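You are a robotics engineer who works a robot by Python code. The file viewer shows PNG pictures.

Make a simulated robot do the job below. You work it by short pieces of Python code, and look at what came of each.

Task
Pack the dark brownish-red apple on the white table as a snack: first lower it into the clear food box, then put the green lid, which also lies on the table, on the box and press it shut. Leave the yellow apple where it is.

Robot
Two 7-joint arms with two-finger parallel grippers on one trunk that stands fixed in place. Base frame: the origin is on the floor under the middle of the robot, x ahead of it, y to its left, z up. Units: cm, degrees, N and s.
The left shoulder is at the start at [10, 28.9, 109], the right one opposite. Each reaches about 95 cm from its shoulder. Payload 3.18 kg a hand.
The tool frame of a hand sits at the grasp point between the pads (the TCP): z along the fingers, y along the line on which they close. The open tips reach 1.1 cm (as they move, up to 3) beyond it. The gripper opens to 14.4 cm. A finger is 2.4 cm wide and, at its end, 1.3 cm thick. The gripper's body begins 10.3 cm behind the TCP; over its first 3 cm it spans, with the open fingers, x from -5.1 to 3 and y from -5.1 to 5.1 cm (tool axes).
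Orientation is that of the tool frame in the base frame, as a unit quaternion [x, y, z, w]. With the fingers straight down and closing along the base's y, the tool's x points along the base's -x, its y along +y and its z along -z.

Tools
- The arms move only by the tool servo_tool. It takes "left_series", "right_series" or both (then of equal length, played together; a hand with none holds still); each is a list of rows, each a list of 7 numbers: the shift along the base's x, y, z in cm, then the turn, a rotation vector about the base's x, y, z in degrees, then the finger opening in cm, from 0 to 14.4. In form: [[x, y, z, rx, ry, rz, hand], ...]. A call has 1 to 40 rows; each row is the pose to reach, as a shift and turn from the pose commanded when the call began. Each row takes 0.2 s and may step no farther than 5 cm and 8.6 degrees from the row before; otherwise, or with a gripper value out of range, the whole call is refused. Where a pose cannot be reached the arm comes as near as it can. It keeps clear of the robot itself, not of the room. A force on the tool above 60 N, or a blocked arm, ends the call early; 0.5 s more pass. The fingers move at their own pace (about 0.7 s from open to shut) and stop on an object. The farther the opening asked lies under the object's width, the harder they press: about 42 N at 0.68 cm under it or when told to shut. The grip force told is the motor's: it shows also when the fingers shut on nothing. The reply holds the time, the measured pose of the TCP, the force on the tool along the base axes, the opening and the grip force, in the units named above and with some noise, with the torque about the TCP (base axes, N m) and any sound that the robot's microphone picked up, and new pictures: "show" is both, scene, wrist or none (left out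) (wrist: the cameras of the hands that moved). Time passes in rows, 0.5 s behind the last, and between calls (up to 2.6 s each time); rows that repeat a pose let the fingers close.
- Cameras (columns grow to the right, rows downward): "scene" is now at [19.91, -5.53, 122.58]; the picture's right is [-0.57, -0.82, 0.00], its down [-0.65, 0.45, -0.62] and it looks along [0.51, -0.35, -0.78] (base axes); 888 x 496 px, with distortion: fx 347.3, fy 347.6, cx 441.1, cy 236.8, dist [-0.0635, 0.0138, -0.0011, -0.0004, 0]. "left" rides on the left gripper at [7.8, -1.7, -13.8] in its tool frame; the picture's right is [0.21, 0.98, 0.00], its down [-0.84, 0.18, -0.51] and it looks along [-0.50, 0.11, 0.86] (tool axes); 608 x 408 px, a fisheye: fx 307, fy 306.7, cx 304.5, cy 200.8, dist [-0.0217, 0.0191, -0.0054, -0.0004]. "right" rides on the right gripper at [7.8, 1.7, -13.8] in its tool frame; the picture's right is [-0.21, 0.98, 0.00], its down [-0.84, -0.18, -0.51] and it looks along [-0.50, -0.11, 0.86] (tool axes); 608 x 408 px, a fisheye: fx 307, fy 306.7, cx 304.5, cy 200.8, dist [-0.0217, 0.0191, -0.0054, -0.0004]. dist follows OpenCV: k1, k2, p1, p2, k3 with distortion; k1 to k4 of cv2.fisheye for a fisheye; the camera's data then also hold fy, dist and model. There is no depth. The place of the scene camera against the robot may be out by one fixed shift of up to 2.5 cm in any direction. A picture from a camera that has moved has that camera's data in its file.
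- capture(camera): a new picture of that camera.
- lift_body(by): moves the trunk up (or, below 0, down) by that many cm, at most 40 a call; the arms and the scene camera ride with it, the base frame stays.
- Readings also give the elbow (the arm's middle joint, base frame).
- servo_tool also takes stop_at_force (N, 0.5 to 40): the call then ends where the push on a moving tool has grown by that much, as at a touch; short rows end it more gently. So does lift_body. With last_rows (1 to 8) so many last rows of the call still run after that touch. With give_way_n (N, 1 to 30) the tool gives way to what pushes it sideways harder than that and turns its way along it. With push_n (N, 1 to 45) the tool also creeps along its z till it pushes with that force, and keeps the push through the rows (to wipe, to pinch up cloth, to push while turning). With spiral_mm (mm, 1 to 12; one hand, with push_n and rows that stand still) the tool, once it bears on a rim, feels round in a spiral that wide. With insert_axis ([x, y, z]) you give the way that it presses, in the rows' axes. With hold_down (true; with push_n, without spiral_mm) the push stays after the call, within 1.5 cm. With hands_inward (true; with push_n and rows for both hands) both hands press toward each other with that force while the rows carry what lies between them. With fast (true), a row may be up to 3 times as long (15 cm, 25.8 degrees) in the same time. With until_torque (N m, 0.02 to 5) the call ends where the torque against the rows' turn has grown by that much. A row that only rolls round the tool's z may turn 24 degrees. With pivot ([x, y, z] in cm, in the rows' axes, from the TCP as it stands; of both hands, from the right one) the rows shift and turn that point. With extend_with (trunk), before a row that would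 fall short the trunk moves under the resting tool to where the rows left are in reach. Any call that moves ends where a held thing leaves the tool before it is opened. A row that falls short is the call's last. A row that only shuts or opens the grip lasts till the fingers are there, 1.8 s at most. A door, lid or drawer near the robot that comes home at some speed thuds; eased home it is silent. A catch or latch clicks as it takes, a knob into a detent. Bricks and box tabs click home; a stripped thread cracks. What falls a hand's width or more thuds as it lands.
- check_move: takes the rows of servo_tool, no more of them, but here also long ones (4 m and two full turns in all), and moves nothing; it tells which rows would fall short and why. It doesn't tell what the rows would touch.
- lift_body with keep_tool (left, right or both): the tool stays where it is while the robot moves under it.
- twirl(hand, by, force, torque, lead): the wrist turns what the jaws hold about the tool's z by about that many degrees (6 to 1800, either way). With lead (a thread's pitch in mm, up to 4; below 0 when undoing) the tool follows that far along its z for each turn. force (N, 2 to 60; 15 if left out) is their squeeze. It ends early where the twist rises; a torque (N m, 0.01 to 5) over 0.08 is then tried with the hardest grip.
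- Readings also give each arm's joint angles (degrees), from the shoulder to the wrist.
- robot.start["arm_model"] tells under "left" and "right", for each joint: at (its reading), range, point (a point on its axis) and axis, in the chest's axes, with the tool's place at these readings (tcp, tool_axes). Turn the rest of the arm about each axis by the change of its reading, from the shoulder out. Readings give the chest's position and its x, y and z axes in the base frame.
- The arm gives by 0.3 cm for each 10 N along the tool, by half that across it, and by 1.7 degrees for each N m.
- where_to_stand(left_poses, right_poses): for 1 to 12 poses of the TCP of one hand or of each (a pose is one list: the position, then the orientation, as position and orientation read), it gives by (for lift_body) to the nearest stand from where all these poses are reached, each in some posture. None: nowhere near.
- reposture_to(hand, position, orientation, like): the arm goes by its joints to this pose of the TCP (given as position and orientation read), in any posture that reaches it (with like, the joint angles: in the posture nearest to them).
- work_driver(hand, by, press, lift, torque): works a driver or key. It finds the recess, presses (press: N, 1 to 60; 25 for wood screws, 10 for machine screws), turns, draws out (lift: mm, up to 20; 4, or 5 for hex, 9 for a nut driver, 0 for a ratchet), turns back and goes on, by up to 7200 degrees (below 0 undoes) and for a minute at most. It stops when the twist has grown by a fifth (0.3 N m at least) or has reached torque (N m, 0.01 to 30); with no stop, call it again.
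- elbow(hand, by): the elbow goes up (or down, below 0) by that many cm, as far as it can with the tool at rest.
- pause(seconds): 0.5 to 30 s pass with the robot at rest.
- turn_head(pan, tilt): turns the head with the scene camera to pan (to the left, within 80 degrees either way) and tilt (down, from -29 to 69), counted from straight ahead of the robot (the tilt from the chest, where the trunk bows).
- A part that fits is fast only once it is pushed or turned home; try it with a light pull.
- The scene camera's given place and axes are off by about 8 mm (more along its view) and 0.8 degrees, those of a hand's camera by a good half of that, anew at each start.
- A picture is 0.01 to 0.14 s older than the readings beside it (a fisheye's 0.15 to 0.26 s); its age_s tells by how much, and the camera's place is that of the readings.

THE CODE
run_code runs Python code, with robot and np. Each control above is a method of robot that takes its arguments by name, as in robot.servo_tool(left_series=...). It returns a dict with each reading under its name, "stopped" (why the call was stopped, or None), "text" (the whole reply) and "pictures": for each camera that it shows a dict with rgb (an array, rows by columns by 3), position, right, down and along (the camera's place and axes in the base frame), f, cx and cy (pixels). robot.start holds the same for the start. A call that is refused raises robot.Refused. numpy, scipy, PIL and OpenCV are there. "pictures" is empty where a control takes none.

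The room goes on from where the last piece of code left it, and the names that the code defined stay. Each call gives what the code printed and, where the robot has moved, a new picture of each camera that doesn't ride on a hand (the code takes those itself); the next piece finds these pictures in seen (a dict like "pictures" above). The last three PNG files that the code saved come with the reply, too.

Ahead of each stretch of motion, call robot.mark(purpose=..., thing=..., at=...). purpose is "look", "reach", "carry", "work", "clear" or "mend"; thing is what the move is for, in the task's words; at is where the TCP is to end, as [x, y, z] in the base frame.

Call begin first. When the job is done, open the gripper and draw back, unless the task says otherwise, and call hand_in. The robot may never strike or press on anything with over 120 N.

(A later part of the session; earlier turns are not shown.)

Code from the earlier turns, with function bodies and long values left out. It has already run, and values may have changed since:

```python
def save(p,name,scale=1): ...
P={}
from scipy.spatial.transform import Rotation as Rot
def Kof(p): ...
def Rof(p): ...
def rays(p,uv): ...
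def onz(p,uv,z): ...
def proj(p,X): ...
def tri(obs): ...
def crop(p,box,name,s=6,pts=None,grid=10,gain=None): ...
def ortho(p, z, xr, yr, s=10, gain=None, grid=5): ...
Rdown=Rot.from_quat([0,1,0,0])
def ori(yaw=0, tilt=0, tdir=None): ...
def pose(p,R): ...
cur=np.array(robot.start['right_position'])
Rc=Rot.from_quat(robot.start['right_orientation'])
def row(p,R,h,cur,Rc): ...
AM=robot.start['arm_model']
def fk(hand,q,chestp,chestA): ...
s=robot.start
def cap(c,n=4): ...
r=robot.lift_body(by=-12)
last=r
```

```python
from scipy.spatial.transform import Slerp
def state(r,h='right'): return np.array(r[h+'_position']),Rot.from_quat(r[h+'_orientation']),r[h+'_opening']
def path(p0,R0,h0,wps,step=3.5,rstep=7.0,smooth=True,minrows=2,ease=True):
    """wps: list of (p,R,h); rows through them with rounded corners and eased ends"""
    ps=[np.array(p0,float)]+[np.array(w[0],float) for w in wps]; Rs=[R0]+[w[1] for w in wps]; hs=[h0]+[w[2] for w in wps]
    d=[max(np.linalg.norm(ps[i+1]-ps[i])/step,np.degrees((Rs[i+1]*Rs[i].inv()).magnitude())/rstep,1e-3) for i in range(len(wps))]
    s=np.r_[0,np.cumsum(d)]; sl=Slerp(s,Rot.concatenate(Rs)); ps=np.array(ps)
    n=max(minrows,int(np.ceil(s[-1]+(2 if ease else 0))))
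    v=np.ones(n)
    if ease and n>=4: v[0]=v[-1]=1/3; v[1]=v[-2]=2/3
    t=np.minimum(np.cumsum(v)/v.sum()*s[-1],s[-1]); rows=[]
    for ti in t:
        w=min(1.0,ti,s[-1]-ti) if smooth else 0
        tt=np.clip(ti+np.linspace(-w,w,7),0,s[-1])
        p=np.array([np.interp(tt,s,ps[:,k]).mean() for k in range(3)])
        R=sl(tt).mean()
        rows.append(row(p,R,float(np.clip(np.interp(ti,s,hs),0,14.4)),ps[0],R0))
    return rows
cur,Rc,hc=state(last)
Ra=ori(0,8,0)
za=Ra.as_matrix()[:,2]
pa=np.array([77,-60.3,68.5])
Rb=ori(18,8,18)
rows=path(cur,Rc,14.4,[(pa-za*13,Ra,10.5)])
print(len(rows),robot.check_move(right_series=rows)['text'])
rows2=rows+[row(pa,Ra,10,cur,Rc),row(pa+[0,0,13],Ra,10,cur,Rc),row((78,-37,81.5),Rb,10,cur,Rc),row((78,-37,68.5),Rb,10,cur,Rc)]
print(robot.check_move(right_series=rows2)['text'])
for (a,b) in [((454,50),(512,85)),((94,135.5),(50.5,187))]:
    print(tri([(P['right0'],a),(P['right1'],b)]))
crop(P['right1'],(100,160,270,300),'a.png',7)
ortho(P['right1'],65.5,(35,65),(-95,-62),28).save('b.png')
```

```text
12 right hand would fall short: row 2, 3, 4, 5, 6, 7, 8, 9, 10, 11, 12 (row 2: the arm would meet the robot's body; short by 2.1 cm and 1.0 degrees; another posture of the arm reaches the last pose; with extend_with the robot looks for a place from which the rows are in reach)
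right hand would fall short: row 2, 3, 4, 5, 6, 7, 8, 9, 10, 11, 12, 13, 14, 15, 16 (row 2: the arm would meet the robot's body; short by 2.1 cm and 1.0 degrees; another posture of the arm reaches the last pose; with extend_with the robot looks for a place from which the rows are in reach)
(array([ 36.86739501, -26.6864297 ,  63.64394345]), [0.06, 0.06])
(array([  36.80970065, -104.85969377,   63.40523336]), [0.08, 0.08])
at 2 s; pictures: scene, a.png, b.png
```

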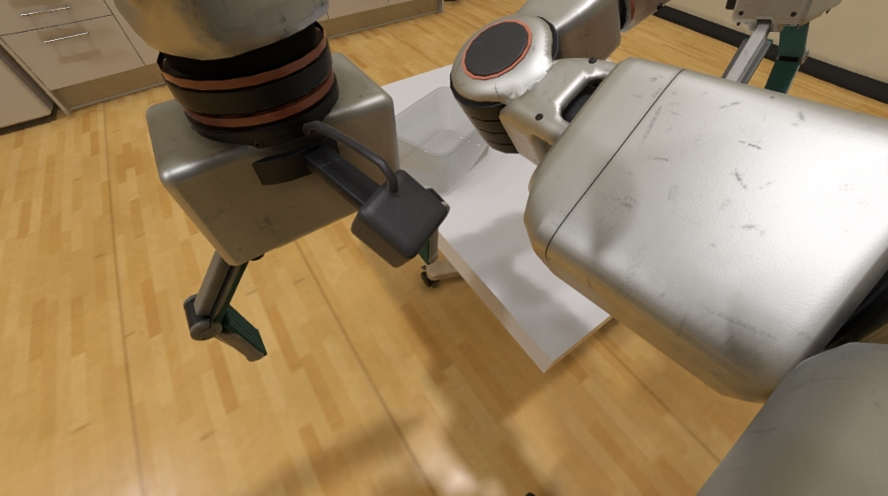

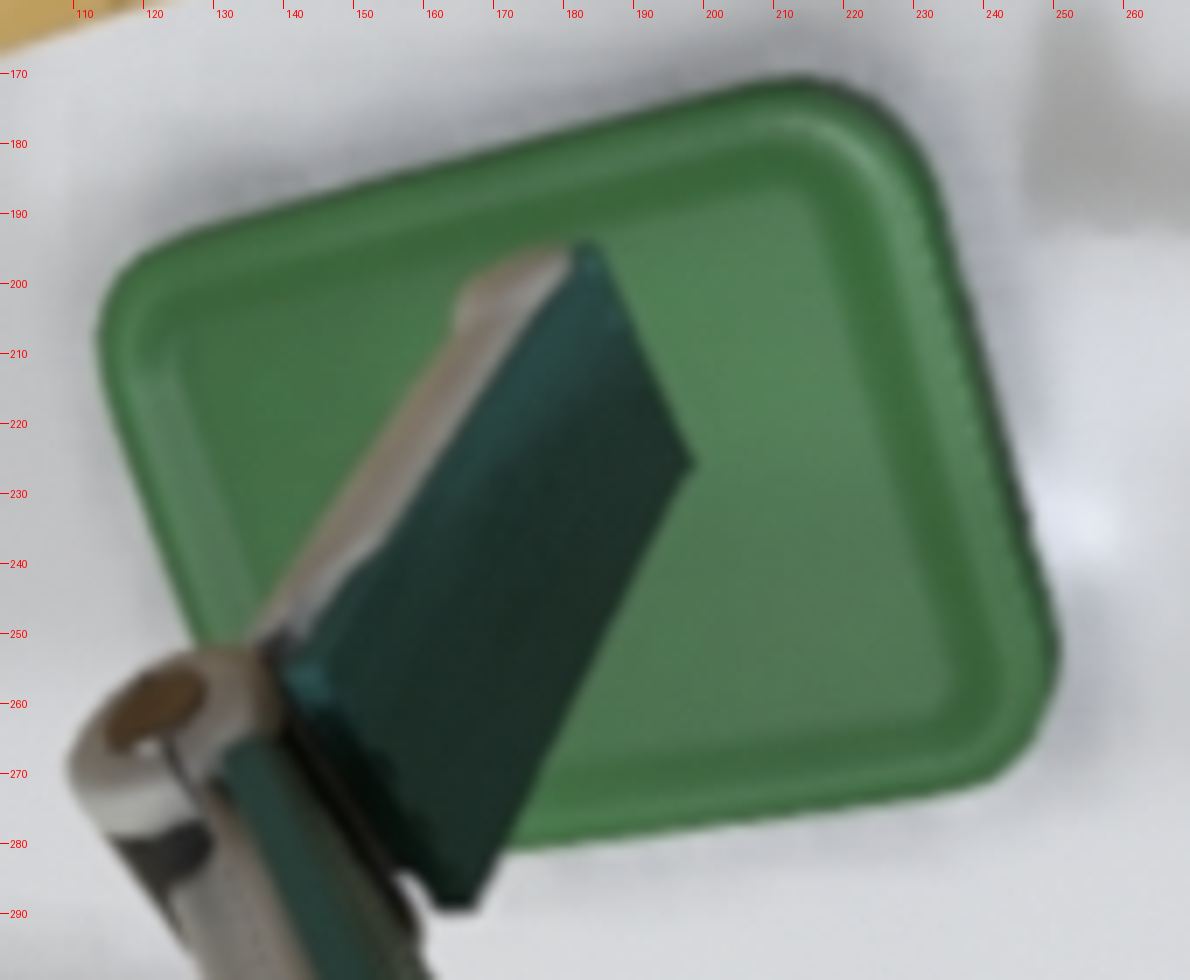

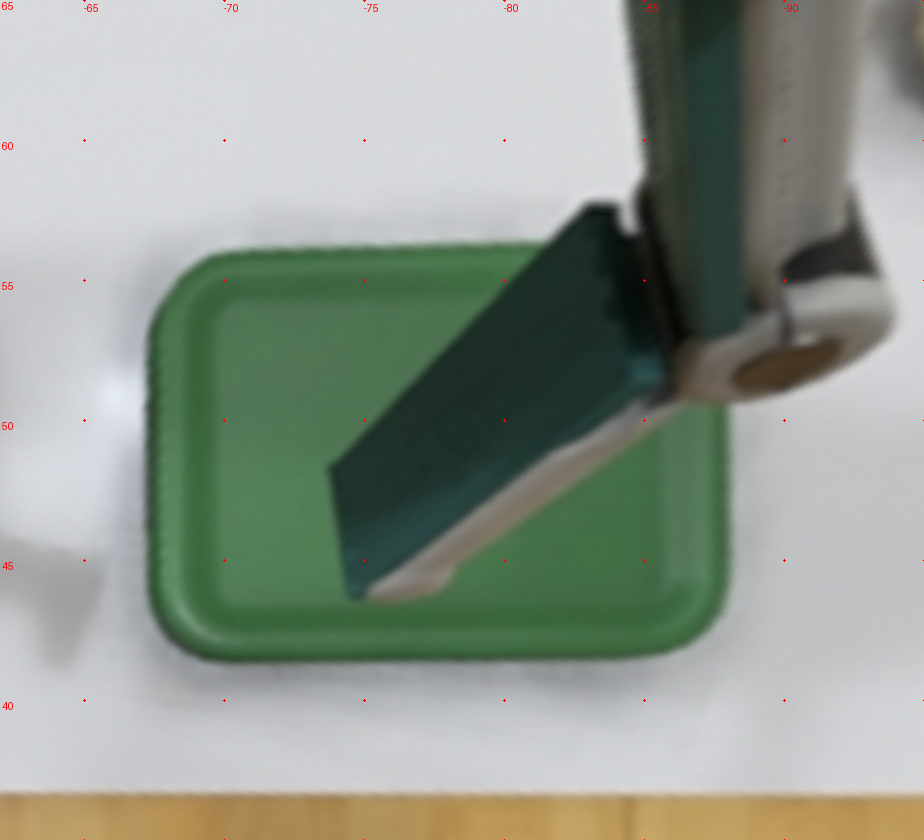

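```python
from scipy.optimize import least_squares
CP,CA=last['chest position'],last['chest axes']
lo,hi=np.array(AM['right']['range']).T
def ik(p,R,q0,hand='right',w=0.002,fix=None,cp=None,ca=None):
    cp=CP if cp is None else cp; ca=CA if ca is None else ca
    q0=np.clip(np.array(q0,float),lo+1,hi-1); Rm=R.as_matrix()
    def f(q):
        t,Rt,_=fk(hand,q,cp,ca)
        e=np.r_[t-p,30*Rot.from_matrix(Rt@Rm.T).as_rotvec(),w*(q-q0)]
        if fix: e=np.r_[e,0.05*(q[fix[0]]-fix[1])]
        return e
    s=least_squares(f,q0,bounds=(lo,hi),max_nfev=60)
    return s.x,np.linalg.norm(s.fun[:6]),fk(hand,s.x,cp,ca)[2][3]
rng=np.random.default_rng(0)
def iks(p,R,j3s=(-120,-90,-60,-30,0,30,60,90)):
    for j3 in j3s:
        out=[]
        for s6 in (1,-1):
            for j5 in (-90,0,90):
                q,e,el=ik(np.array(p,float),R,[120,30,j3,50,j5,s6*100,0],fix=(2,j3))
                if e<0.15 and abs(q[2]-j3)<5 and not any(np.abs(q-o).max()<10 for o in out):
                    out.append(q); print(j3,q.round(0),'elbow',el.round(0))
Ra=ori(0,5,0); za=Ra.as_matrix()[:,2]
print('hover');iks(pa-za*13,Ra)
print('box');iks((78,-37,81),ori(18,5))
```

```text
hover
-120 [ 155.   53. -120.   55. -105.  104.  146.] elbow [ 40. -56. 105.]
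-120 [ 155.   53. -120.   55.  140. -104.   31.] elbow [ 40. -56. 105.]
-90 [ 140.   55.  -90.   55. -130.  118.  140.] elbow [ 41. -57. 100.]
-90 [ 140.   55.  -90.   55.  130. -118.   39.] elbow [ 41. -57. 100.]
-60 [ 125.   53.  -60.   55. -157.  133.  130.] elbow [ 42. -56.  96.]
-60 [ 125.   53.  -60.   55.  121. -133.   47.] elbow [ 42. -56.  96.]
-30 [114.  45. -29.  55. 163. 154. 107.] elbow [ 44. -54.  91.]
-30 [ 114.   46.  -30.   55.  114. -154.   58.] elbow [ 44. -54.  91.]
60 [125.   6.  60.  55.  62. 140.  71.] elbow [ 54. -36.  95.]
60 [ 125.    6.   60.   55.  -10. -140.   -1.] elbow [ 54. -36.  95.]
90 [140.   2.  90.  55.  48. 114.  85.] elbow [ 53. -34. 103.]
90 [ 140.    2.   90.   55.  -57. -114.  -20.] elbow [ 53. -34. 103.]
box
-120 [ 156.   41. -120.   74.  -97.   96.  161.] elbow [ 45. -51. 108.]
-120 [ 156.   41. -120.   74.  141.  -95.   38.] elbow [ 45. -51. 108.]
-90 [ 139.   44.  -90.   74. -124.  115.  155.] elbow [ 46. -52. 101.]
-90 [ 139.   44.  -90.   74.  132. -114.   50.] elbow [ 46. -52. 101.]
-60 [ 122.   41.  -60.   74. -156.  137.  139.] elbow [ 47. -51.  94.]
-60 [ 122.   41.  -60.   74.  128. -137.   63.] elbow [ 47. -51.  94.]
60 [122. -23.  60.  74.  52. 146.  59.] elbow [ 52. -17.  93.]
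60 [ 122.  -23.   60.   74.  -13. -145.   -5.] elbow [ 52. -17.  93.]
at 2 s; pictures: none, as the robot has not moved
```

```python
q0=np.array(last['right_joint angles'])
for q1 in ([140,55,-90,55,-130,118,140],[140,55,-90,55,130,-118,39],[114,45,-29,55,163,154,107]):
    print(q1)
    for t in np.linspace(0,1,9):
        tcp,Rt,pts=fk('right',q0+(np.array(q1)-q0)*t,CP,CA)
        print('  ',tcp.round(0),Rt[:,2].round(2),'elb',pts[3].round(0),'wr',pts[5].round(0))
for d in ([4,0,0],[0,0,-4],[0,-4,0],[4,0,-4],[8,0,-4],[4,-4,0],[10,-10,-5]):
    print(d,robot.check_move(right_series=[d+[0,0,0,14.4]])['text'][:150])
def side(yaw,pitch,roll):
    z=np.array([np.cos(np.radians(pitch))*np.cos(np.radians(yaw)),np.cos(np.radians(pitch))*np.sin(np.radians(yaw)),-np.sin(np.radians(pitch))])
    x=np.array([-np.sin(np.radians(yaw)),np.cos(np.radians(yaw)),0])*roll
    return Rot.from_matrix(np.stack([x,np.cross(z,x),z],1))
for roll in (1,-1):
    print('edge',roll);iks((35,-78,64.3),side(0,0,roll),(-90,-60,-30,0))
    print('box',roll);iks((71.5,-39,75),side(18,0,roll),(-90,-60,-30))
```

```text
[140, 55, -90, 55, -130, 118, 140]
   [ 42. -56.  87.] [-0.27 -0.   -0.96] elb [ 54. -29.  93.] wr [ 48. -56. 111.]
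   [ 35. -57. 101.] [-0.56 -0.14 -0.81] elb [ 54. -33.  95.] wr [ 49. -53. 121.]
   [ 31. -50. 114.] [-0.81 -0.08 -0.58] elb [ 54. -36.  97.] wr [ 51. -48. 129.]
   [ 32. -37. 123.] [-0.91  0.18 -0.36] elb [ 53. -40.  99.] wr [ 55. -42. 132.]
   [ 40. -25. 125.] [-0.8   0.53 -0.28] elb [ 51. -44. 100.] wr [ 60. -38. 132.]
   [ 54. -18. 118.] [-0.49  0.78 -0.39] elb [ 49. -47. 101.] wr [ 66. -37. 128.]
   [ 69. -22. 106.] [-0.12  0.77 -0.63] elb [ 47. -50. 101.] wr [ 72. -41. 122.]
   [ 78. -38.  92.] [ 0.11  0.47 -0.88] elb [ 44. -54. 101.] wr [ 75. -49. 114.]
   [ 76. -60.  82.] [ 0.08 -0.   -1.  ] elb [ 41. -57. 100.] wr [ 74. -60. 107.]
[140, 55, -90, 55, 130, -118, 39]
   [ 42. -56.  87.] [-0.27 -0.   -0.96] elb [ 54. -29.  93.] wr [ 48. -56. 111.]
   [ 36. -64. 103.] [-0.54 -0.44 -0.71] elb [ 54. -33.  95.] wr [ 49. -53. 121.]
   [ 34. -66. 127.] [-0.69 -0.72 -0.08] elb [ 54. -36.  97.] wr [ 51. -48. 129.]
   [ 42. -55. 149.] [-0.53 -0.53  0.66] elb [ 53. -40.  99.] wr [ 55. -42. 132.]
   [ 59. -38. 157.] [-0.03  0.    1.  ] elb [ 51. -44. 100.] wr [ 60. -38. 132.]
   [ 81. -26. 145.] [0.56 0.45 0.69] elb [ 49. -47. 101.] wr [ 66. -37. 128.]
   [ 93. -28. 121.] [ 0.86  0.51 -0.04] elb [ 47. -50. 101.] wr [ 72. -41. 122.]
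   [ 91. -42.  96.] [ 0.64  0.27 -0.72] elb [ 44. -54. 101.] wr [ 75. -49. 114.]
   [ 76. -60.  82.] [ 0.08  0.   -1.  ] elb [ 41. -57. 100.] wr [ 74. -60. 107.]
[114, 45, -29, 55, 163, 154, 107]
   [ 42. -56.  87.] [-0.27 -0.   -0.96] elb [ 54. -29.  93.] wr [ 48. -56. 111.]
   [ 49. -64.  92.] [-0.06 -0.3  -0.95] elb [ 54. -32.  93.] wr [ 51. -56. 116.]
   [ 57. -68.  99.] [ 0.13 -0.51 -0.85] elb [ 54. -36.  92.] wr [ 54. -55. 120.]
   [ 65. -68. 104.] [ 0.3  -0.59 -0.75] elb [ 53. -39.  92.] wr [ 57. -53. 123.]
   [ 72. -66. 105.] [ 0.42 -0.56 -0.71] elb [ 52. -42.  92.] wr [ 61. -52. 123.]
   [ 77. -63. 102.] [ 0.46 -0.47 -0.75] elb [ 50. -45.  92.] wr [ 66. -52. 121.]
   [ 80. -61.  97.] [ 0.41 -0.34 -0.84] elb [ 49. -48.  92.] wr [ 70. -53. 118.]
   [ 80. -60.  89.] [ 0.28 -0.18 -0.94] elb [ 47. -51.  92.] wr [ 73. -56. 113.]
   [ 76. -60.  82.] [ 0.1  0.  -1. ] elb [ 44. -54.  92.] wr [ 74. -60. 107.]
[4, 0, 0] right hand would fall short: row 1 (row 1: the arm would meet the robot's body; short by 4.0 cm and 0.0 degrees; another posture of the arm reaches th
[0, 0, -4] every row is in reach
[0, -4, 0] every row is in reach
[4, 0, -4] every row is in reach
[8, 0, -4] right hand would fall short: row 1 (row 1: the arm would meet the robot's body; short by 6.7 cm and 0.0 degrees; another posture of the arm reaches th
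[4, -4, 0] every row is in reach
[10, -10, -5] every row is in reach
edge 1
-90 [ 25.  93. -90.  76.  47. 130.  60.] elbow [ 17. -65.  95.]
-90 [  26.   93.  -90.   76.  -39. -130.  -26.] elbow [ 17. -65.  95.]
-60 [ -7.  93. -60.  76.  47. 133.  58.] elbow [ 18. -65.  94.]
-60 [  -7.   93.  -60.   76.  -35. -133.  -24.] elbow [ 18. -65.  94.]
-30 [ -42.   96.  -31.   76.  -24. -141.  -18.] elbow [ 20. -65.  94.]
-30 [-42.  96. -30.  76.  47. 141.  53.] elbow [ 20. -65.  94.]
box 1
-90 [  94.   83.  -90.  120.  -57.  -42. -118.] elbow [ 24. -65.  92.]
-90 [ 94.  83. -90. 120. 101.  42.  40.] elbow [ 24. -65.  92.]
-60 [  67.   81.  -60.  120.  -58.  -38. -122.] elbow [ 23. -65.  90.]
-60 [ 67.  81. -60. 120. 103.  38.  38.] elbow [ 23. -65.  90.]
-30 [  41.   76.  -30.  120.  -58.  -30. -131.] elbow [ 21. -64.  86.]
-30 [ 41.  76. -30. 120. 106.  30.  34.] elbow [ 21. -64.  86.]
edge -1
-90 [  26.   93.  -90.   76.   47.  130. -120.] elbow [ 17. -65.  95.]
-90 [  26.   93.  -90.   76.  -39. -130.  154.] elbow [ 17. -65.  95.]
-60 [  -7.   93.  -60.   76.   47.  133. -122.] elbow [ 18. -65.  94.]
-60 [  -7.   93.  -60.   76.  -35. -133.  156.] elbow [ 18. -65.  94.]
-30 [ -42.   96.  -30.   76.   47.  141. -127.] elbow [ 20. -65.  94.]
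-30 [ -42.   96.  -31.   76.  -24. -141.  162.] elbow [ 20. -65.  94.]
box -1
-90 [ 94.  83. -90. 120. -57. -42.  62.] elbow [ 24. -65.  92.]
-90 [  94.   83.  -90.  120.  101.   42. -140.] elbow [ 24. -65.  92.]
-60 [ 66.  81. -60. 120. -58. -38.  58.] elbow [ 23. -65.  90.]
-60 [  67.   81.  -60.  120.  103.   38. -142.] elbow [ 23. -65.  90.]
-30 [ 41.  76. -30. 120. -58. -30.  49.] elbow [ 21. -64.  86.]
at 2 s; pictures: scene
```

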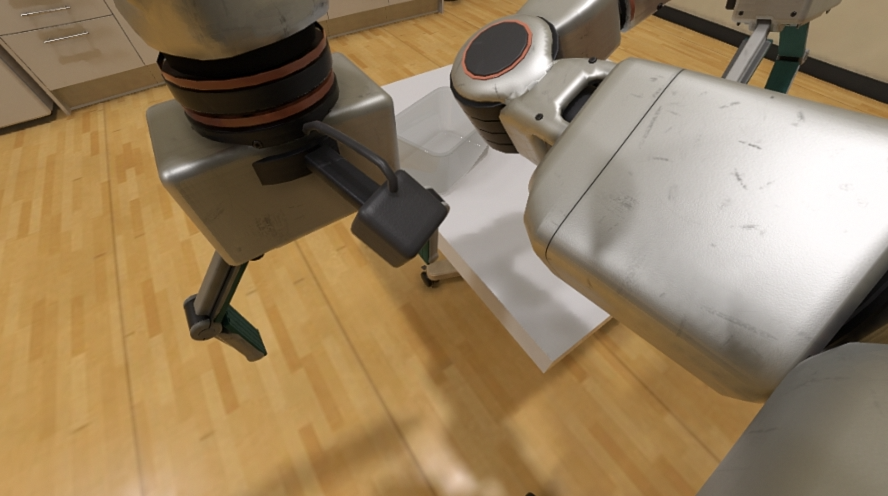

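```python
def test(wps,left=None):
    rows=[row(p,R,10,cur,Rc) for p,R in wps]
    kw={}
    if left is not None: kw['left_series']=[list(left)+[0,0,0,14.4]]*len(rows)
    try: return robot.check_move(right_series=rows,**kw)['text'][:170]
    except robot.Refused as e: return 'refused '+str(e)
for left in (None,(0,12,0),(0,25,0)):
  for ta,tb in ((0,0),(5,5),(10,10),(20,20)):
    Ra=ori(0,ta,0); Rb=ori(18,tb); za=Ra.as_matrix()[:,2]
    w=[((53,-67,82),ori(0,-8)),((66,-68,81),ori(0,0)),(pa-za*11,Ra),(pa,Ra),(pa+[0,0,12],Ra),((78,-37,80.5),Rb),((78,-37,68.5),Rb)]
    print(left,ta,test(w,left))
  print(left,'direct',test([(pa+[0,0,11],ori(0,3))],left))
```

```text
None 0 right hand would fall short: row 6, 7 (row 6: the arm would meet the robot's body; short by 8.2 cm and 7.0 degrees; another posture of the arm reaches the last pose; with
None 5 right hand would fall short: row 6, 7 (row 6: the arm would meet the robot's body; short by 7.9 cm and 6.0 degrees; another posture of the arm reaches the last pose; with
None 10 right hand would fall short: row 6, 7 (row 6: the arm would meet the robot's body; short by 6.6 cm and 5.0 degrees; another posture of the arm reaches the last pose; with
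None 20 right hand would fall short: row 6, 7 (row 6: the arm would meet the robot's body; short by 5.8 cm and 5.0 degrees; another posture of the arm reaches the last pose; with
None direct right hand would fall short: row 1 (row 1: the arm would meet the robot's body; short by 33.7 cm and 17.0 degrees; another posture of the arm reaches the last pose; with 
(0, 12, 0) 0 right hand would fall short: row 6, 7 (row 6: the arm would meet the robot's body; short by 8.2 cm and 7.0 degrees; another posture of the arm reaches the last pose; with
(0, 12, 0) 5 right hand would fall short: row 6, 7 (row 6: the arm would meet the robot's body; short by 7.9 cm and 6.0 degrees; another posture of the arm reaches the last pose; with
(0, 12, 0) 10 right hand would fall short: row 6, 7 (row 6: the arm would meet the robot's body; short by 6.6 cm and 5.0 degrees; another posture of the arm reaches the last pose; with
(0, 12, 0) 20 right hand would fall short: row 6 (row 6: the arm would meet the robot's body; short by 5.8 cm and 5.0 degrees; another posture of the arm reaches the last pose; with ex
(0, 12, 0) direct right hand would fall short: row 1 (row 1: the arm would meet the robot's body; short by 33.7 cm and 17.0 degrees; another posture of the arm reaches the last pose; with 
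(0, 25, 0) 0 right hand would fall short: row 6, 7 (row 6: the arm would meet the robot's body; short by 8.0 cm and 7.0 degrees; another posture of the arm reaches the last pose; with
(0, 25, 0) 5 right hand would fall short: row 6, 7 (row 6: the arm would meet the robot's body; short by 7.7 cm and 6.0 degrees; another posture of the arm reaches the last pose; with
(0, 25, 0) 10 right hand would fall short: row 6, 7 (row 6: the arm would meet the robot's body; short by 7.0 cm and 6.0 degrees; another posture of the arm reaches the last pose; with
(0, 25, 0) 20 right hand would fall short: row 6, 7 (row 6: the arm would meet the robot's body; short by 4.6 cm and 4.0 degrees; another posture of the arm reaches the last pose; with
(0, 25, 0) direct right hand would fall short: row 1 (row 1: the arm would meet the robot's body; short by 33.7 cm and 17.0 degrees; another posture of the arm reaches the last pose; with
at 2 s; pictures: scene
```

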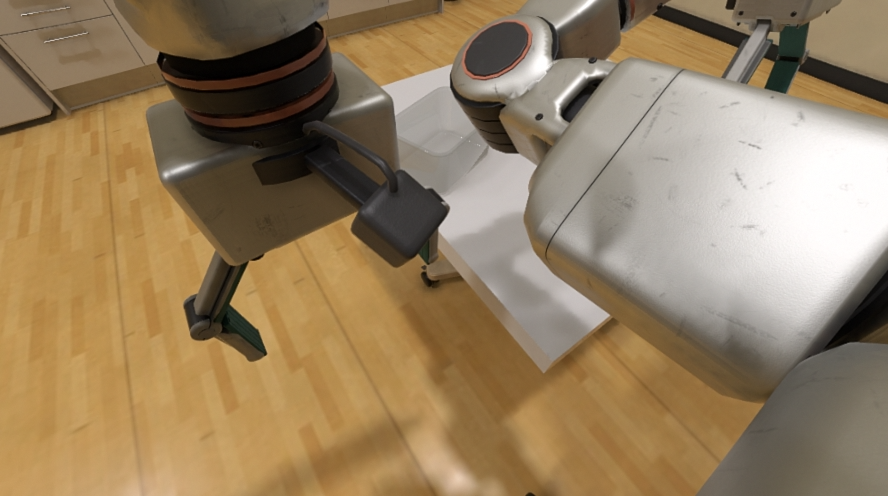

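```python
Ra=ori(0,5,0)
robot.mark(purpose='reach',thing='dark brownish-red apple',at=[75.3,-60.3,87])
try:
    r=robot.reposture_to(hand='right',position=[75.3,-60.3,87],orientation=[float(v) for v in Ra.as_quat()],like=[145,53,-90,53,-135,122,138])
    print(r['text']); last=r
    for c in ('left','right','scene'): P[c+'2']=cap(c)
    save(P['right2'],'a.png',2);save(P['left2'],'b.png',2)
except robot.Refused as e: print('refused',e)
```

```text
refused it found no way there; nothing moved
at 2 s; pictures: scene
```

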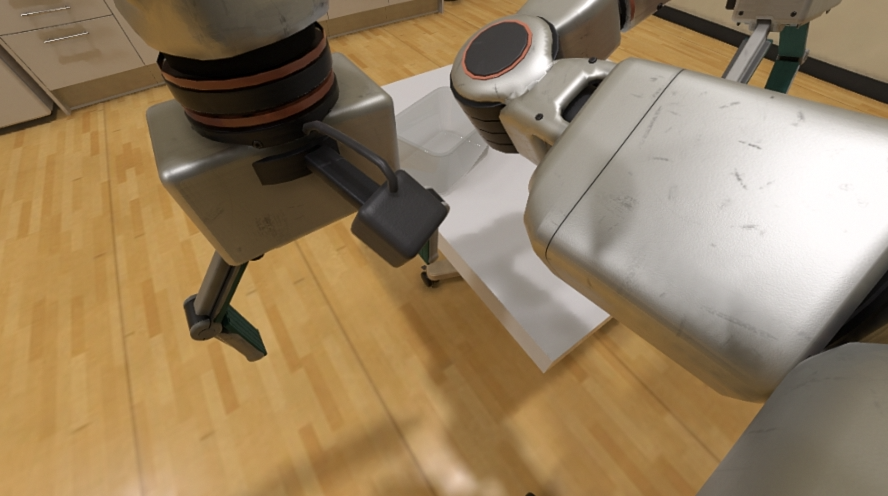

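```python
def dev(qa,qb,show=False):
    T=[fk('right',np.array(qa)+(np.array(qb)-np.array(qa))*t,CP,CA) for t in np.linspace(0,1,13)]
    p=np.array([t[0] for t in T]); a,b=p[0],p[-1]; u=(b-a)/np.linalg.norm(b-a)
    s=np.clip((p-a)@u,0,np.linalg.norm(b-a)); d=np.linalg.norm(p-a-s[:,None]*u,axis=1)
    if show:
        for t in T: print('  ',t[0].round(0),t[1][:,2].round(2),'elb',t[2][3].round(0),'wr',t[2][5].round(0))
    return round(d.max(),1),round(p[:,2].min(),1)
for tilt in (10,15,20):
  for j3 in (-10,-25,-40):
    print('tilt',tilt,'j3',j3)
    Ra=ori(0,tilt);Rb=ori(18,tilt); za=Ra.as_matrix()[:,2]
    q=[110,40,j3,60,140,120,80]
    for nm,p,R in (('hov',pa-za*15,Ra),('apple',pa,Ra),('up',pa+[0,0,12],Ra),('over',np.array((78,-37,80.5)),Rb),('in',np.array((78,-37,68.5)),Rb)):
        q,e,el=ik(p,R,q,fix=(2,j3)); print('  ',nm,q.round(0),round(e,2),el.round(0),dev(q0,q) if nm=='hov' else '')
```

```text
tilt 10 j3 -10
   hov [107.  47. -18.  66. 152. 164.  99.] 0.1 [ 43. -55.  89.] (np.float64(20.5), np.float64(83.2))
   apple [ 92.  39.  -7.  62. 164. 134. 117.] 0.02 [ 42. -51.  81.] 
   up [106.  39. -10.  60. 144. 158.  98.] 0.0 [ 45. -52.  88.] 
   over [105.  33. -29.  80. 159. 164. 111.] 0.19 [ 48. -47.  86.] 
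   in [ 87.  20. -10.  82. 139. 159. 101.] 0.0 [ 45. -41.  75.] 
tilt 10 j3 -25
   hov [108.  49. -24.  66. 164. 157. 108.] 0.01 [ 42. -56.  90.] (np.float64(22.5), np.float64(83.3))
   apple [ 92.  39.  -7.  62. 164. 135. 117.] 0.14 [ 43. -51.  81.] 
   up [108.  44. -21.  60. 164. 148. 111.] 0.03 [ 44. -54.  89.] 
   over [106.  33. -30.  80. 160. 164. 111.] 0.05 [ 48. -47.  86.] 
   in [ 90.  29. -22.  82. 164. 145. 122.] 0.02 [ 45. -45.  78.] 
tilt 10 j3 -40
   hov [109.  49. -25.  66. 164. 157. 108.] 0.15 [ 42. -56.  90.] (np.float64(22.6), np.float64(83.3))
   apple [ 92.  39.  -8.  62. 164. 135. 117.] 0.26 [ 43. -51.  81.] 
   up [108.  44. -22.  59. 164. 149. 111.] 0.16 [ 44. -54.  89.] 
   over [106.  34. -32.  80. 164. 161. 115.] 0.06 [ 48. -48.  86.] 
   in [ 90.  29. -22.  82. 164. 145. 122.] 0.13 [ 45. -45.  78.] 
tilt 15 j3 -10
   hov [ 99.  48. -10.  76. 154. 162. 103.] 0.0 [ 41. -56.  86.] (np.float64(19.5), np.float64(83.0))
   apple [ 87.  38.  -0.  68. 164. 132. 119.] 0.08 [ 41. -51.  79.] 
   up [102.  43. -10.  67. 158. 149. 110.] 0.0 [ 43. -53.  86.] 
   over [100.  31. -22.  86. 154. 164. 109.] 0.11 [ 47. -47.  83.] 
   in [ 84.  23. -10.  87. 151. 149. 113.] 0.0 [ 44. -43.  74.] 
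tilt 15 j3 -25
   hov [100.  50. -14.  76. 164. 156. 111.] 0.11 [ 40. -57.  87.] (np.float64(21.0), np.float64(83.0))
   apple [ 87.  38.  -1.  68. 164. 132. 119.] 0.19 [ 41. -51.  79.] 
   up [102.  44. -14.  67. 164. 146. 114.] 0.1 [ 43. -54.  87.] 
   over [101.  33. -25.  86. 163. 158. 117.] 0.0 [ 47. -48.  84.] 
   in [ 86.  28. -17.  87. 164. 142. 123.] 0.06 [ 43. -45.  76.] 
tilt 15 j3 -40
   hov [100.  50. -15.  75. 164. 156. 111.] 0.25 [ 40. -57.  87.] (np.float64(21.1), np.float64(83.1))
   apple [ 87.  38.  -1.  68. 164. 132. 119.] 0.31 [ 41. -51.  79.] 
   up [103.  44. -14.  66. 164. 146. 114.] 0.23 [ 43. -54.  87.] 
   over [102.  33. -26.  86. 164. 158. 117.] 0.11 [ 47. -48.  84.] 
   in [ 86.  28. -17.  87. 164. 142. 123.] 0.17 [ 43. -45.  76.] 
tilt 20 j3 -10
   hov [ 91.  50.  -4.  84. 164. 154. 113.] 0.06 [ 38. -57.  84.] (np.float64(19.5), np.float64(82.6))
   apple [ 82.  36.   6.  74. 164. 129. 119.] 0.12 [ 40. -50.  77.] 
   up [ 97.  44.  -6.  73. 164. 143. 115.] 0.03 [ 42. -54.  84.] 
   over [ 95.  29. -14.  91. 149. 164. 107.] 0.04 [ 46. -46.  81.] 
   in [ 81.  25. -10.  92. 162. 139. 122.] 0.0 [ 42. -44.  73.] 
tilt 20 j3 -25
   hov [ 92.  50.  -4.  84. 164. 154. 113.] 0.2 [ 38. -57.  84.] (np.float64(19.6), np.float64(82.7))
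   apple [ 83.  36.   5.  74. 164. 129. 119.] 0.24 [ 40. -51.  77.] 
   up [ 97.  44.  -6.  73. 164. 143. 116.] 0.16 [ 42. -54.  84.] 
   over [ 97.  32. -20.  91. 164. 154. 120.] 0.04 [ 46. -48.  82.] 
   in [ 81.  26. -11.  92. 164. 138. 124.] 0.1 [ 42. -45.  74.] 
tilt 20 j3 -40
   hov [ 92.  50.  -5.  84. 164. 154. 113.] 0.33 [ 38. -57.  84.] (np.float64(19.7), np.float64(82.7))
   apple [ 83.  36.   5.  74. 164. 129. 120.] 0.35 [ 40. -51.  77.] 
   up [ 97.  44.  -7.  72. 164. 143. 116.] 0.28 [ 42. -54.  85.] 
   over [ 97.  33. -20.  90. 164. 154. 120.] 0.15 [ 46. -48.  82.] 
   in [ 81.  26. -12.  92. 164. 138. 124.] 0.21 [ 42. -45.  74.]
at 2 s; pictures: none, as the robot has not moved
```

```python
m=AM['right']; AX=np.array(m['axis'],float); AX/=np.linalg.norm(AX,axis=1,keepdims=True); PT=np.array(m['point'],float); AT=np.array(m['at'])
def fkb(Q):
    Q=np.atleast_2d(Q); n=len(Q); R=np.tile(np.eye(3),(n,1,1)); t=np.zeros((n,3)); pts=[]
    for i in range(7):
        pts.append(R@PT[i]+t)
        Ri=Rot.from_rotvec(np.radians(Q[:,i]-AT[i])[:,None]*AX[i]).as_matrix()
        t=t+np.einsum('nij,nj->ni',R,PT[i]-Ri@PT[i]); R=R@Ri
    C=np.array(CA).T
    return (R@np.array(m['tcp'])+t)@C.T+CP, C@R@np.array(m['tool_axes']).T, np.stack(pts,1)@C.T+CP
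ts=np.linspace(0,1,11)[:,None]
def seg(qa,qb):
    p,R,pts=fkb(qa+(qb-qa)*ts); a,b=p[0],p[-1]; Ln=np.linalg.norm(b-a)+1e-6; u=(b-a)/Ln
    s=np.clip((p-a)@u,0,Ln); d=np.linalg.norm(p-a-s[:,None]*u,axis=1).max()
    length=np.linalg.norm(np.diff(p,axis=0),axis=1).sum()
    rot=np.degrees(np.arccos(np.clip((np.einsum('nij,nij->n',R[1:],R[:-1])-1)/2,-1,1))).sum()
    pen=max(0,d-15)+max(0,max(84,min(a[2],b[2])-3)-p[:,2].min())+max(0,80-pts[:,3,2].min())+max(0,82-pts[:,5,2].min())+max(0,pts[:,3,1].max()+28.4)
    return length,rot,pen,d
from scipy.optimize import minimize
Ra=ori(0,5,0); res={}
for nm,like in (('+',[145,53,-90,53,-135,122,138]),('-',[140,55,-90,55,130,-118,39]),('+60',[125,53,-65,55,-157,133,130])):
    qg,e,_=ik(np.array([75.3,-60.3,86]),Ra,like,fix=(2,like[2]))
    def cost(qm):
        a=seg(q0,qm);b=seg(qm,qg); return a[0]+b[0]+0.15*(a[1]+b[1])+10*(a[2]+b[2])
    best=None
    for k in range(8):
        x0=np.clip((q0+qg)/2+rng.normal(0,25,7)*(k>0),lo+5,hi-5); x0[5]=rng.normal(0,20); x0[0]=100
        s=minimize(cost,x0,method='Powell',bounds=list(zip(lo+5,hi-5)),options=dict(maxfev=1200))
        s=minimize(cost,s.x,method='Nelder-Mead',options=dict(maxfev=600))
        if best is None or s.fun<best.fun: best=s
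    res[nm]=(best.x,qg); print(nm,best.fun,best.x.round(0),qg.round(0),np.round(seg(q0,best.x),1),np.round(seg(best.x,qg),1))
```

```text
+ 140.03695528672105 [  76.   64.   22.   21. -109.  180.   29.] [ 144.   54.  -90.   54. -134.  125.  136.] [ 44.9 219.4   0.   15. ] [ 39.3 152.5   0.    7. ]
- 185.0488080716006 [ 62.  73.  37.  27. 160. -81.   9.] [ 144.   54.  -90.   54.  133. -125.   43.] [ 79.5 230.    0.   15. ] [ 51.5 130.    0.    5.3]
+60 136.91646092313226 [  74.   58.   37.   31. -130.  190.   14.] [ 132.   53.  -65.   54. -158.  138.  126.] [ 43.4 215.5   0.   15. ] [ 37.8 156.3   0.    7.5]
at 2 s; pictures: none, as the robot has not moved
```

```python
res={}
for nm,yaw,like in (('+',0,[145,53,-90,53,-135,122,138]),('-',0,[140,55,-70,55,130,-118,39])):
    qg,e,_=ik(np.array([75.3,-60.3,86]),ori(yaw,5,0),like,fix=(2,like[2]))
    def cost(x):
        qm=np.clip(x,lo+8,hi-8)
        a=seg(q0,qm);b=seg(qm,qg); return a[0]+b[0]+0.3*(a[1]+b[1])+10*(a[2]+b[2])+np.abs(x-qm).sum()
    out=[]
    for k in range(10):
        x0=np.clip((q0+qg)/2+rng.normal(0,25,7)*(k>0),lo+5,hi-5); x0[5]=rng.normal(0,20); x0[0]=100
        s=minimize(cost,x0,method='Nelder-Mead',options=dict(maxfev=1200,initial_simplex=np.vstack([x0,x0+20*np.eye(7)])))
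        out.append((s.fun,s.x))
    out.sort(key=lambda t:t[0])
    for f,x in out[:4]: print(nm,round(f),x.round(0),np.round(seg(q0,x),1),np.round(seg(x,qg),1))
    x=out[0][1]; res[nm]=(x,qg)
    for a,b in ((q0,x),(x,qg)):
        p,R,pts=fkb(a+(b-a)*ts[::2])
        for i in range(len(p)): print('   ',p[i].round(0),R[i][:,2].round(2),'elb',pts[i,3].round(0),'wr',pts[i,5].round(0))
```

```text
+ 200 [ 69.  63.  15.  31. -63. 156.  66.] [ 41.  213.9   0.   13. ] [ 48.1 157.2   0.   10.3]
+ 201 [ 67.  66.  25.  26. -83. 156.   5.] [ 45.4 199.1   0.   15. ] [ 42.6 176.6   0.    6.9]
+ 201 [ 66.  68.  21.  41. -71. 156.  57.] [ 43.5 216.2   0.   14.3] [ 47.5 151.6   0.   10. ]
+ 202 [  69.   72.   71.   10. -133.  156.   16.] [ 50.1 218.9   0.   14.9] [ 42.3 148.    0.    2.6]
    [ 42. -56.  87.] [-0.27 -0.   -0.96] elb [ 54. -29.  93.] wr [ 48. -56. 111.]
    [ 37. -63.  92.] [-0.72 -0.04 -0.69] elb [ 52. -37.  87.] wr [ 55. -62. 109.]
    [ 35. -66.  99.] [-0.98  0.05 -0.19] elb [ 48. -45.  82.] wr [ 60. -68. 104.]
    [ 39. -68. 105.] [-0.89  0.25  0.38] elb [ 41. -52.  80.] wr [ 61. -74.  96.]
    [ 45. -70. 106.] [-0.44  0.49  0.75] elb [ 35. -58.  81.] wr [ 56. -82.  87.]
    [ 50. -74. 100.] [0.18 0.66 0.73] elb [ 28. -62.  84.] wr [ 45. -91.  82.]
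    [ 50. -74. 100.] [0.18 0.66 0.73] elb [ 28. -62.  84.] wr [ 45. -91.  82.]
    [ 61. -64.  97.] [0.24 0.88 0.41] elb [ 32. -61.  86.] wr [ 55. -86.  87.]
    [ 68. -55.  92.] [ 0.19  0.98 -0.02] elb [ 36. -60.  89.] wr [ 63. -79.  93.]
    [ 72. -51.  87.] [ 0.11  0.86 -0.49] elb [ 39. -59.  93.] wr [ 69. -72.  99.]
    [ 74. -53.  84.] [ 0.07  0.51 -0.86] elb [ 40. -58.  97.] wr [ 72. -66. 106.]
    [ 75. -60.  86.] [ 0.09 -0.   -1.  ] elb [ 41. -57. 102.] wr [ 73. -60. 111.]
- 237 [ 66.  69.  52.  23. 140. -80.  -3.] [ 77.6 231.1   0.   15. ] [ 50.7 131.1   0.    5.9]
- 237 [ 68.  75.  32.  29. 156. -70.  39.] [ 77.6 212.3   0.   15. ] [ 52.5 145.    0.    5.5]
- 242 [131.   9.  30.  10.  -2.  84.  23.] [ 65.8 149.1   0.   15. ] [ 72.9 194.8   0.   15. ]
- 242 [132.  12.  50.  10. -27.  85.  11.] [ 64.8 153.9   0.   15. ] [ 73.9 190.4   0.   15. ]
    [ 42. -56.  87.] [-0.27 -0.   -0.96] elb [ 54. -29.  93.] wr [ 48. -56. 111.]
    [ 35. -75.  91.] [-0.74 -0.37 -0.56] elb [ 52. -38.  86.] wr [ 53. -65. 105.]
    [ 40. -95.  98.] [-0.57 -0.82  0.01] elb [ 46. -46.  82.] wr [ 54. -75.  98.]
    [  53. -107.   99.] [ 0.09 -0.94  0.32] elb [ 39. -54.  80.] wr [ 50. -84.  91.]
    [  60. -107.   96.] [ 0.68 -0.63  0.36] elb [ 31. -60.  82.] wr [ 43. -91.  87.]
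    [  55. -100.   95.] [ 0.93 -0.14  0.33] elb [ 24. -64.  87.] wr [ 32. -97.  87.]
    [  55. -100.   95.] [ 0.93 -0.14  0.33] elb [ 24. -64.  87.] wr [ 32. -97.  87.]
    [ 67. -88.  92.] [0.97 0.22 0.09] elb [ 29. -63.  87.] wr [ 43. -93.  90.]
    [ 74. -75.  90.] [ 0.84  0.49 -0.23] elb [ 33. -61.  89.] wr [ 53. -88.  95.]
    [ 77. -65.  87.] [ 0.59  0.57 -0.57] elb [ 37. -60.  91.] wr [ 62. -80. 101.]
    [ 77. -60.  85.] [ 0.32  0.39 -0.87] elb [ 40. -58.  95.] wr [ 69. -70. 107.]
    [ 75. -60.  86.] [ 0.09 -0.   -1.  ] elb [ 42. -56.  99.] wr [ 73. -60. 111.]
at 2 s; pictures: none, as the robot has not moved
```

```python
cur,Rc,hc=state(last)
Ra=ori(-10,14,-15); za=Ra.as_matrix()[:,2]
w1=((55,-67,81),ori(-3,-3,0),14.4)
w2=((65,-65,81),ori(-6,6,0),12.5)
w3=(pa-za*12,Ra,11)
rows=path(cur,Rc,14.4,[w1,w2,w3,(pa,Ra,10)])
print(len(rows),robot.check_move(right_series=rows)['text'])
for y1,y2 in ((-64,-63),(-66,-66),(-68,-68)):
    rows=path(cur,Rc,14.4,[((55,y1,81),)+w1[1:],((65,y2,81),)+w2[1:],w3,(pa,Ra,10)])
    print(y1,y2,len(rows),robot.check_move(right_series=rows)['text'])
```

```text
17 every row is in reach
-64 -63 16 every row is in reach
-66 -66 17 every row is in reach
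-68 -68 18 every row is in reach
at 2 s; pictures: scene
```

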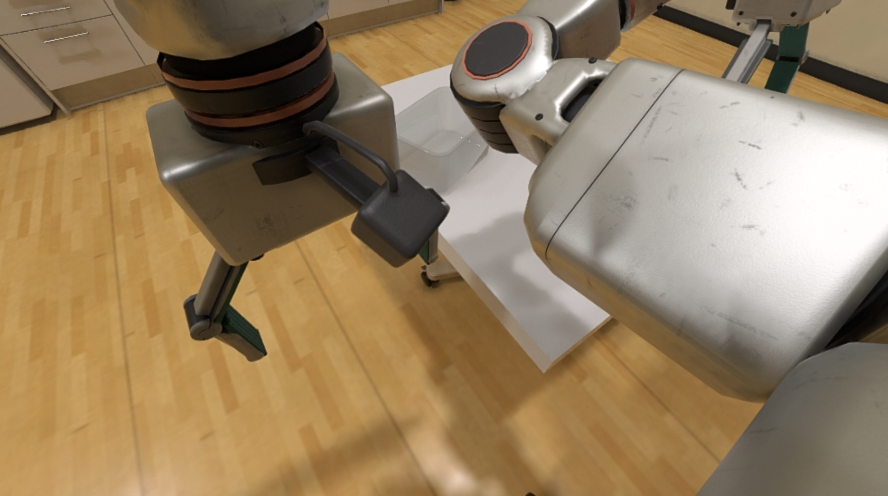

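```python
def go(wps,step=3.5,rstep=7.0,check=True,verbose=True,**kw):
    global last
    cur,Rc,hc=state(last)
    rows=path(cur,Rc,kw.pop('h0',hc),wps,step,rstep,smooth=kw.pop('smooth',True))
    rows+= [rows[-1]]*kw.pop('hold',0)
    if check:
        t=robot.check_move(right_series=rows)['text']
        if 'every row' not in t: raise RuntimeError(t)
    last=robot.servo_tool(right_series=rows,**kw)
    if verbose: rep(last)
    return last
def rep(r):
    print({k.replace('right_',''):v for k,v in r.items() if k.startswith('right') or k in('stopped','clock','chest position')})
    ex=[l for l in r['text'].split('\n') if not l.startswith(('left_','right_','clock','trunk travel','chest','head pan'))]
    if ex: print(ex)
robot.mark(purpose='reach',thing='dark brownish-red apple',at=[77,-60.3,68.3])
go([((53,-66,81.5),ori(-3,-5,0),14.4)])
P['right2']=cap('right')
go([((64,-65,81),ori(-6,6,0),12.5),w3])
for c in ('left','right','scene'): P[c+'3']=cap(c)
save(P['right2'],'a.png',2);save(P['right3'],'b.png',2)
```

```text
{'stopped': None, 'clock': 4.3, 'position': [52.89, -66.14, 81.35], 'orientation': [0.026, 0.999, 0.003, -0.047], 'wrist_force': [0.3, 0.4, -0.1], 'ft_torque': [-0.02, -0.02, 0.03], 'opening': 14.41, 'finger_force': 0.0, 'joint angles': [123.7, 5.2, 67.9, 90.0, 30.2, 147.9, 27.8], 'elbow': [53.68, -35.28, 94.01], "right joints allow a turn about the tool's z of": [150.0, -10.0], 'chest position': [16.23, -0.07, 97.34]}
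["right joints allow a turn about the tool's z of: [150.0, -10.0]"]
{'stopped': None, 'clock': 6.7, 'position': [74.37, -59.57, 80.17], 'orientation': [0.088, 0.988, -0.025, 0.122], 'wrist_force': [0.5, -1.2, 0.2], 'ft_torque': [0.02, 0.0, 0.02], 'opening': 11.13, 'finger_force': 0.0, 'joint angles': [116.6, -0.2, 56.2, 76.2, 71.0, 139.4, 74.9], 'elbow': [53.71, -31.77, 89.88], "right joints allow a turn about the tool's z of": [100.0, -50.0], 'chest position': [16.28, -0.07, 97.28]}
["right joints allow a turn about the tool's z of: [100.0, -50.0]"]
at 7 s; pictures: scene, a.png, b.png
```

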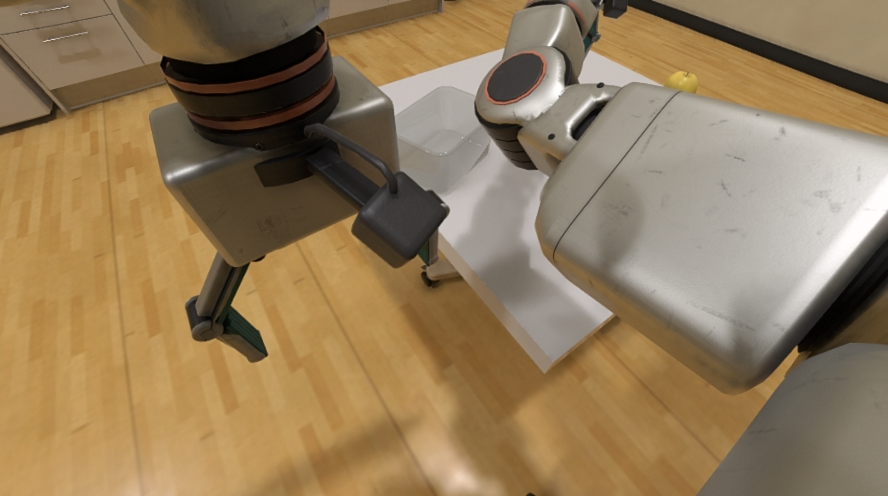

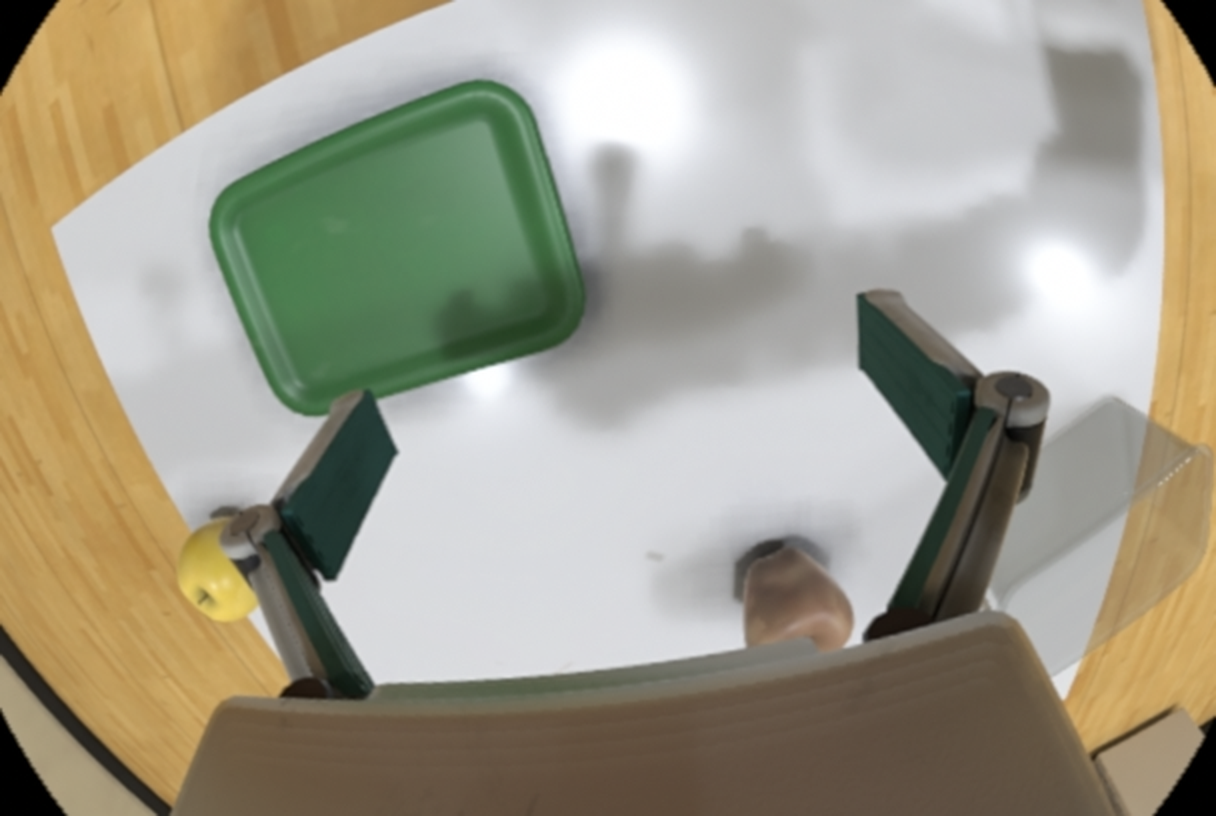

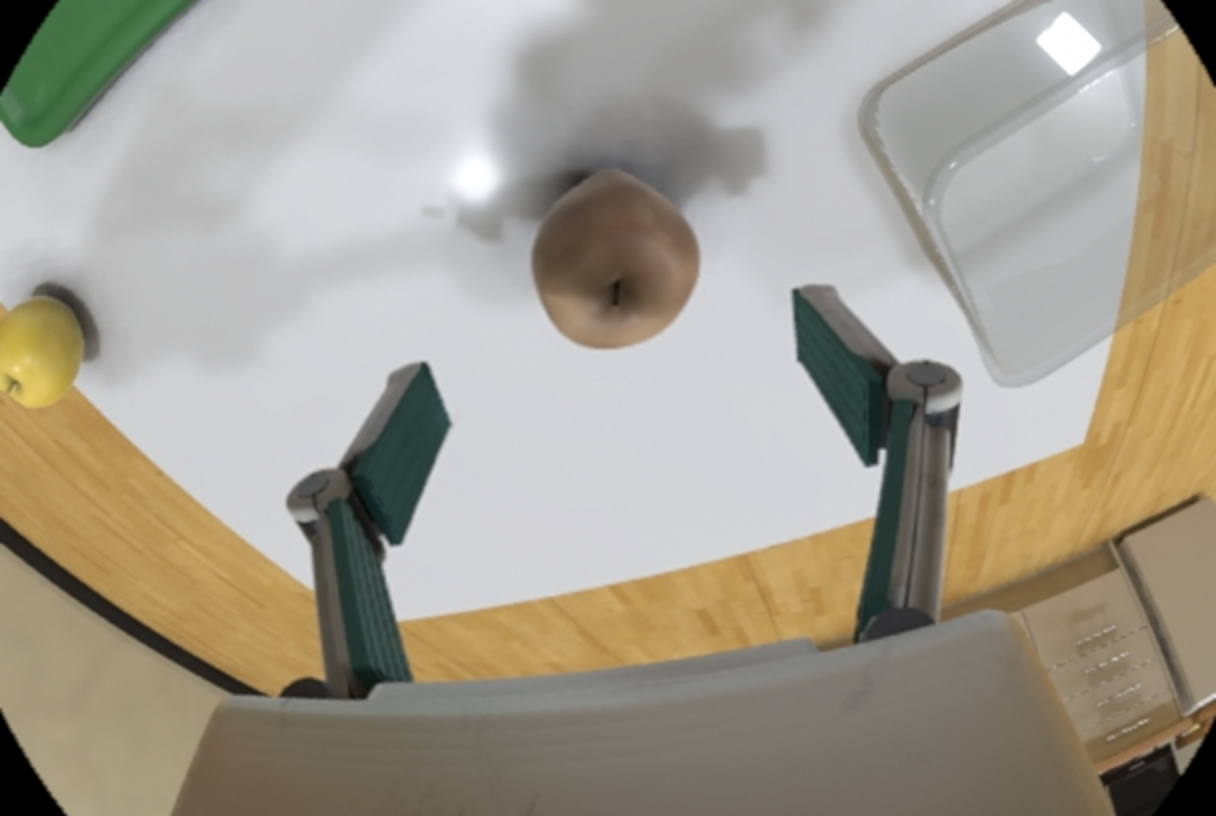

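```python
crop(P['right2'],(95,30,305,215),'a.png',6,gain=(20,170))
crop(P['right3'],(0,0,110,85),'b.png',10,gain=(20,200))
crop(P['right3'],(200,70,370,190),'c.png',7)
print(tri([(P['right0'],(284,240)),(P['right2'],(327.3,277.8)),(P['right3'],(216.5,105.3))]))
print(tri([(P['right0'],(322.8,268)),(P['right3'],(308.3,146))]))
print(tri([(P['right0'],(94,135.5)),(P['right1'],(50.5,187)),(P['right2'],(25.5,114.5))]))
```

```text
(array([ 73.97318705, -68.76741701,  62.64104651]), [0.15, 0.13, 0.26])
(array([ 79.12024278, -60.64766087,  68.67534695]), [0.07, 0.07])
(array([  36.87720287, -105.25169561,   63.14467016]), [0.09, 0.16, 0.19])
at 7 s; pictures: a.png, b.png, c.png
```

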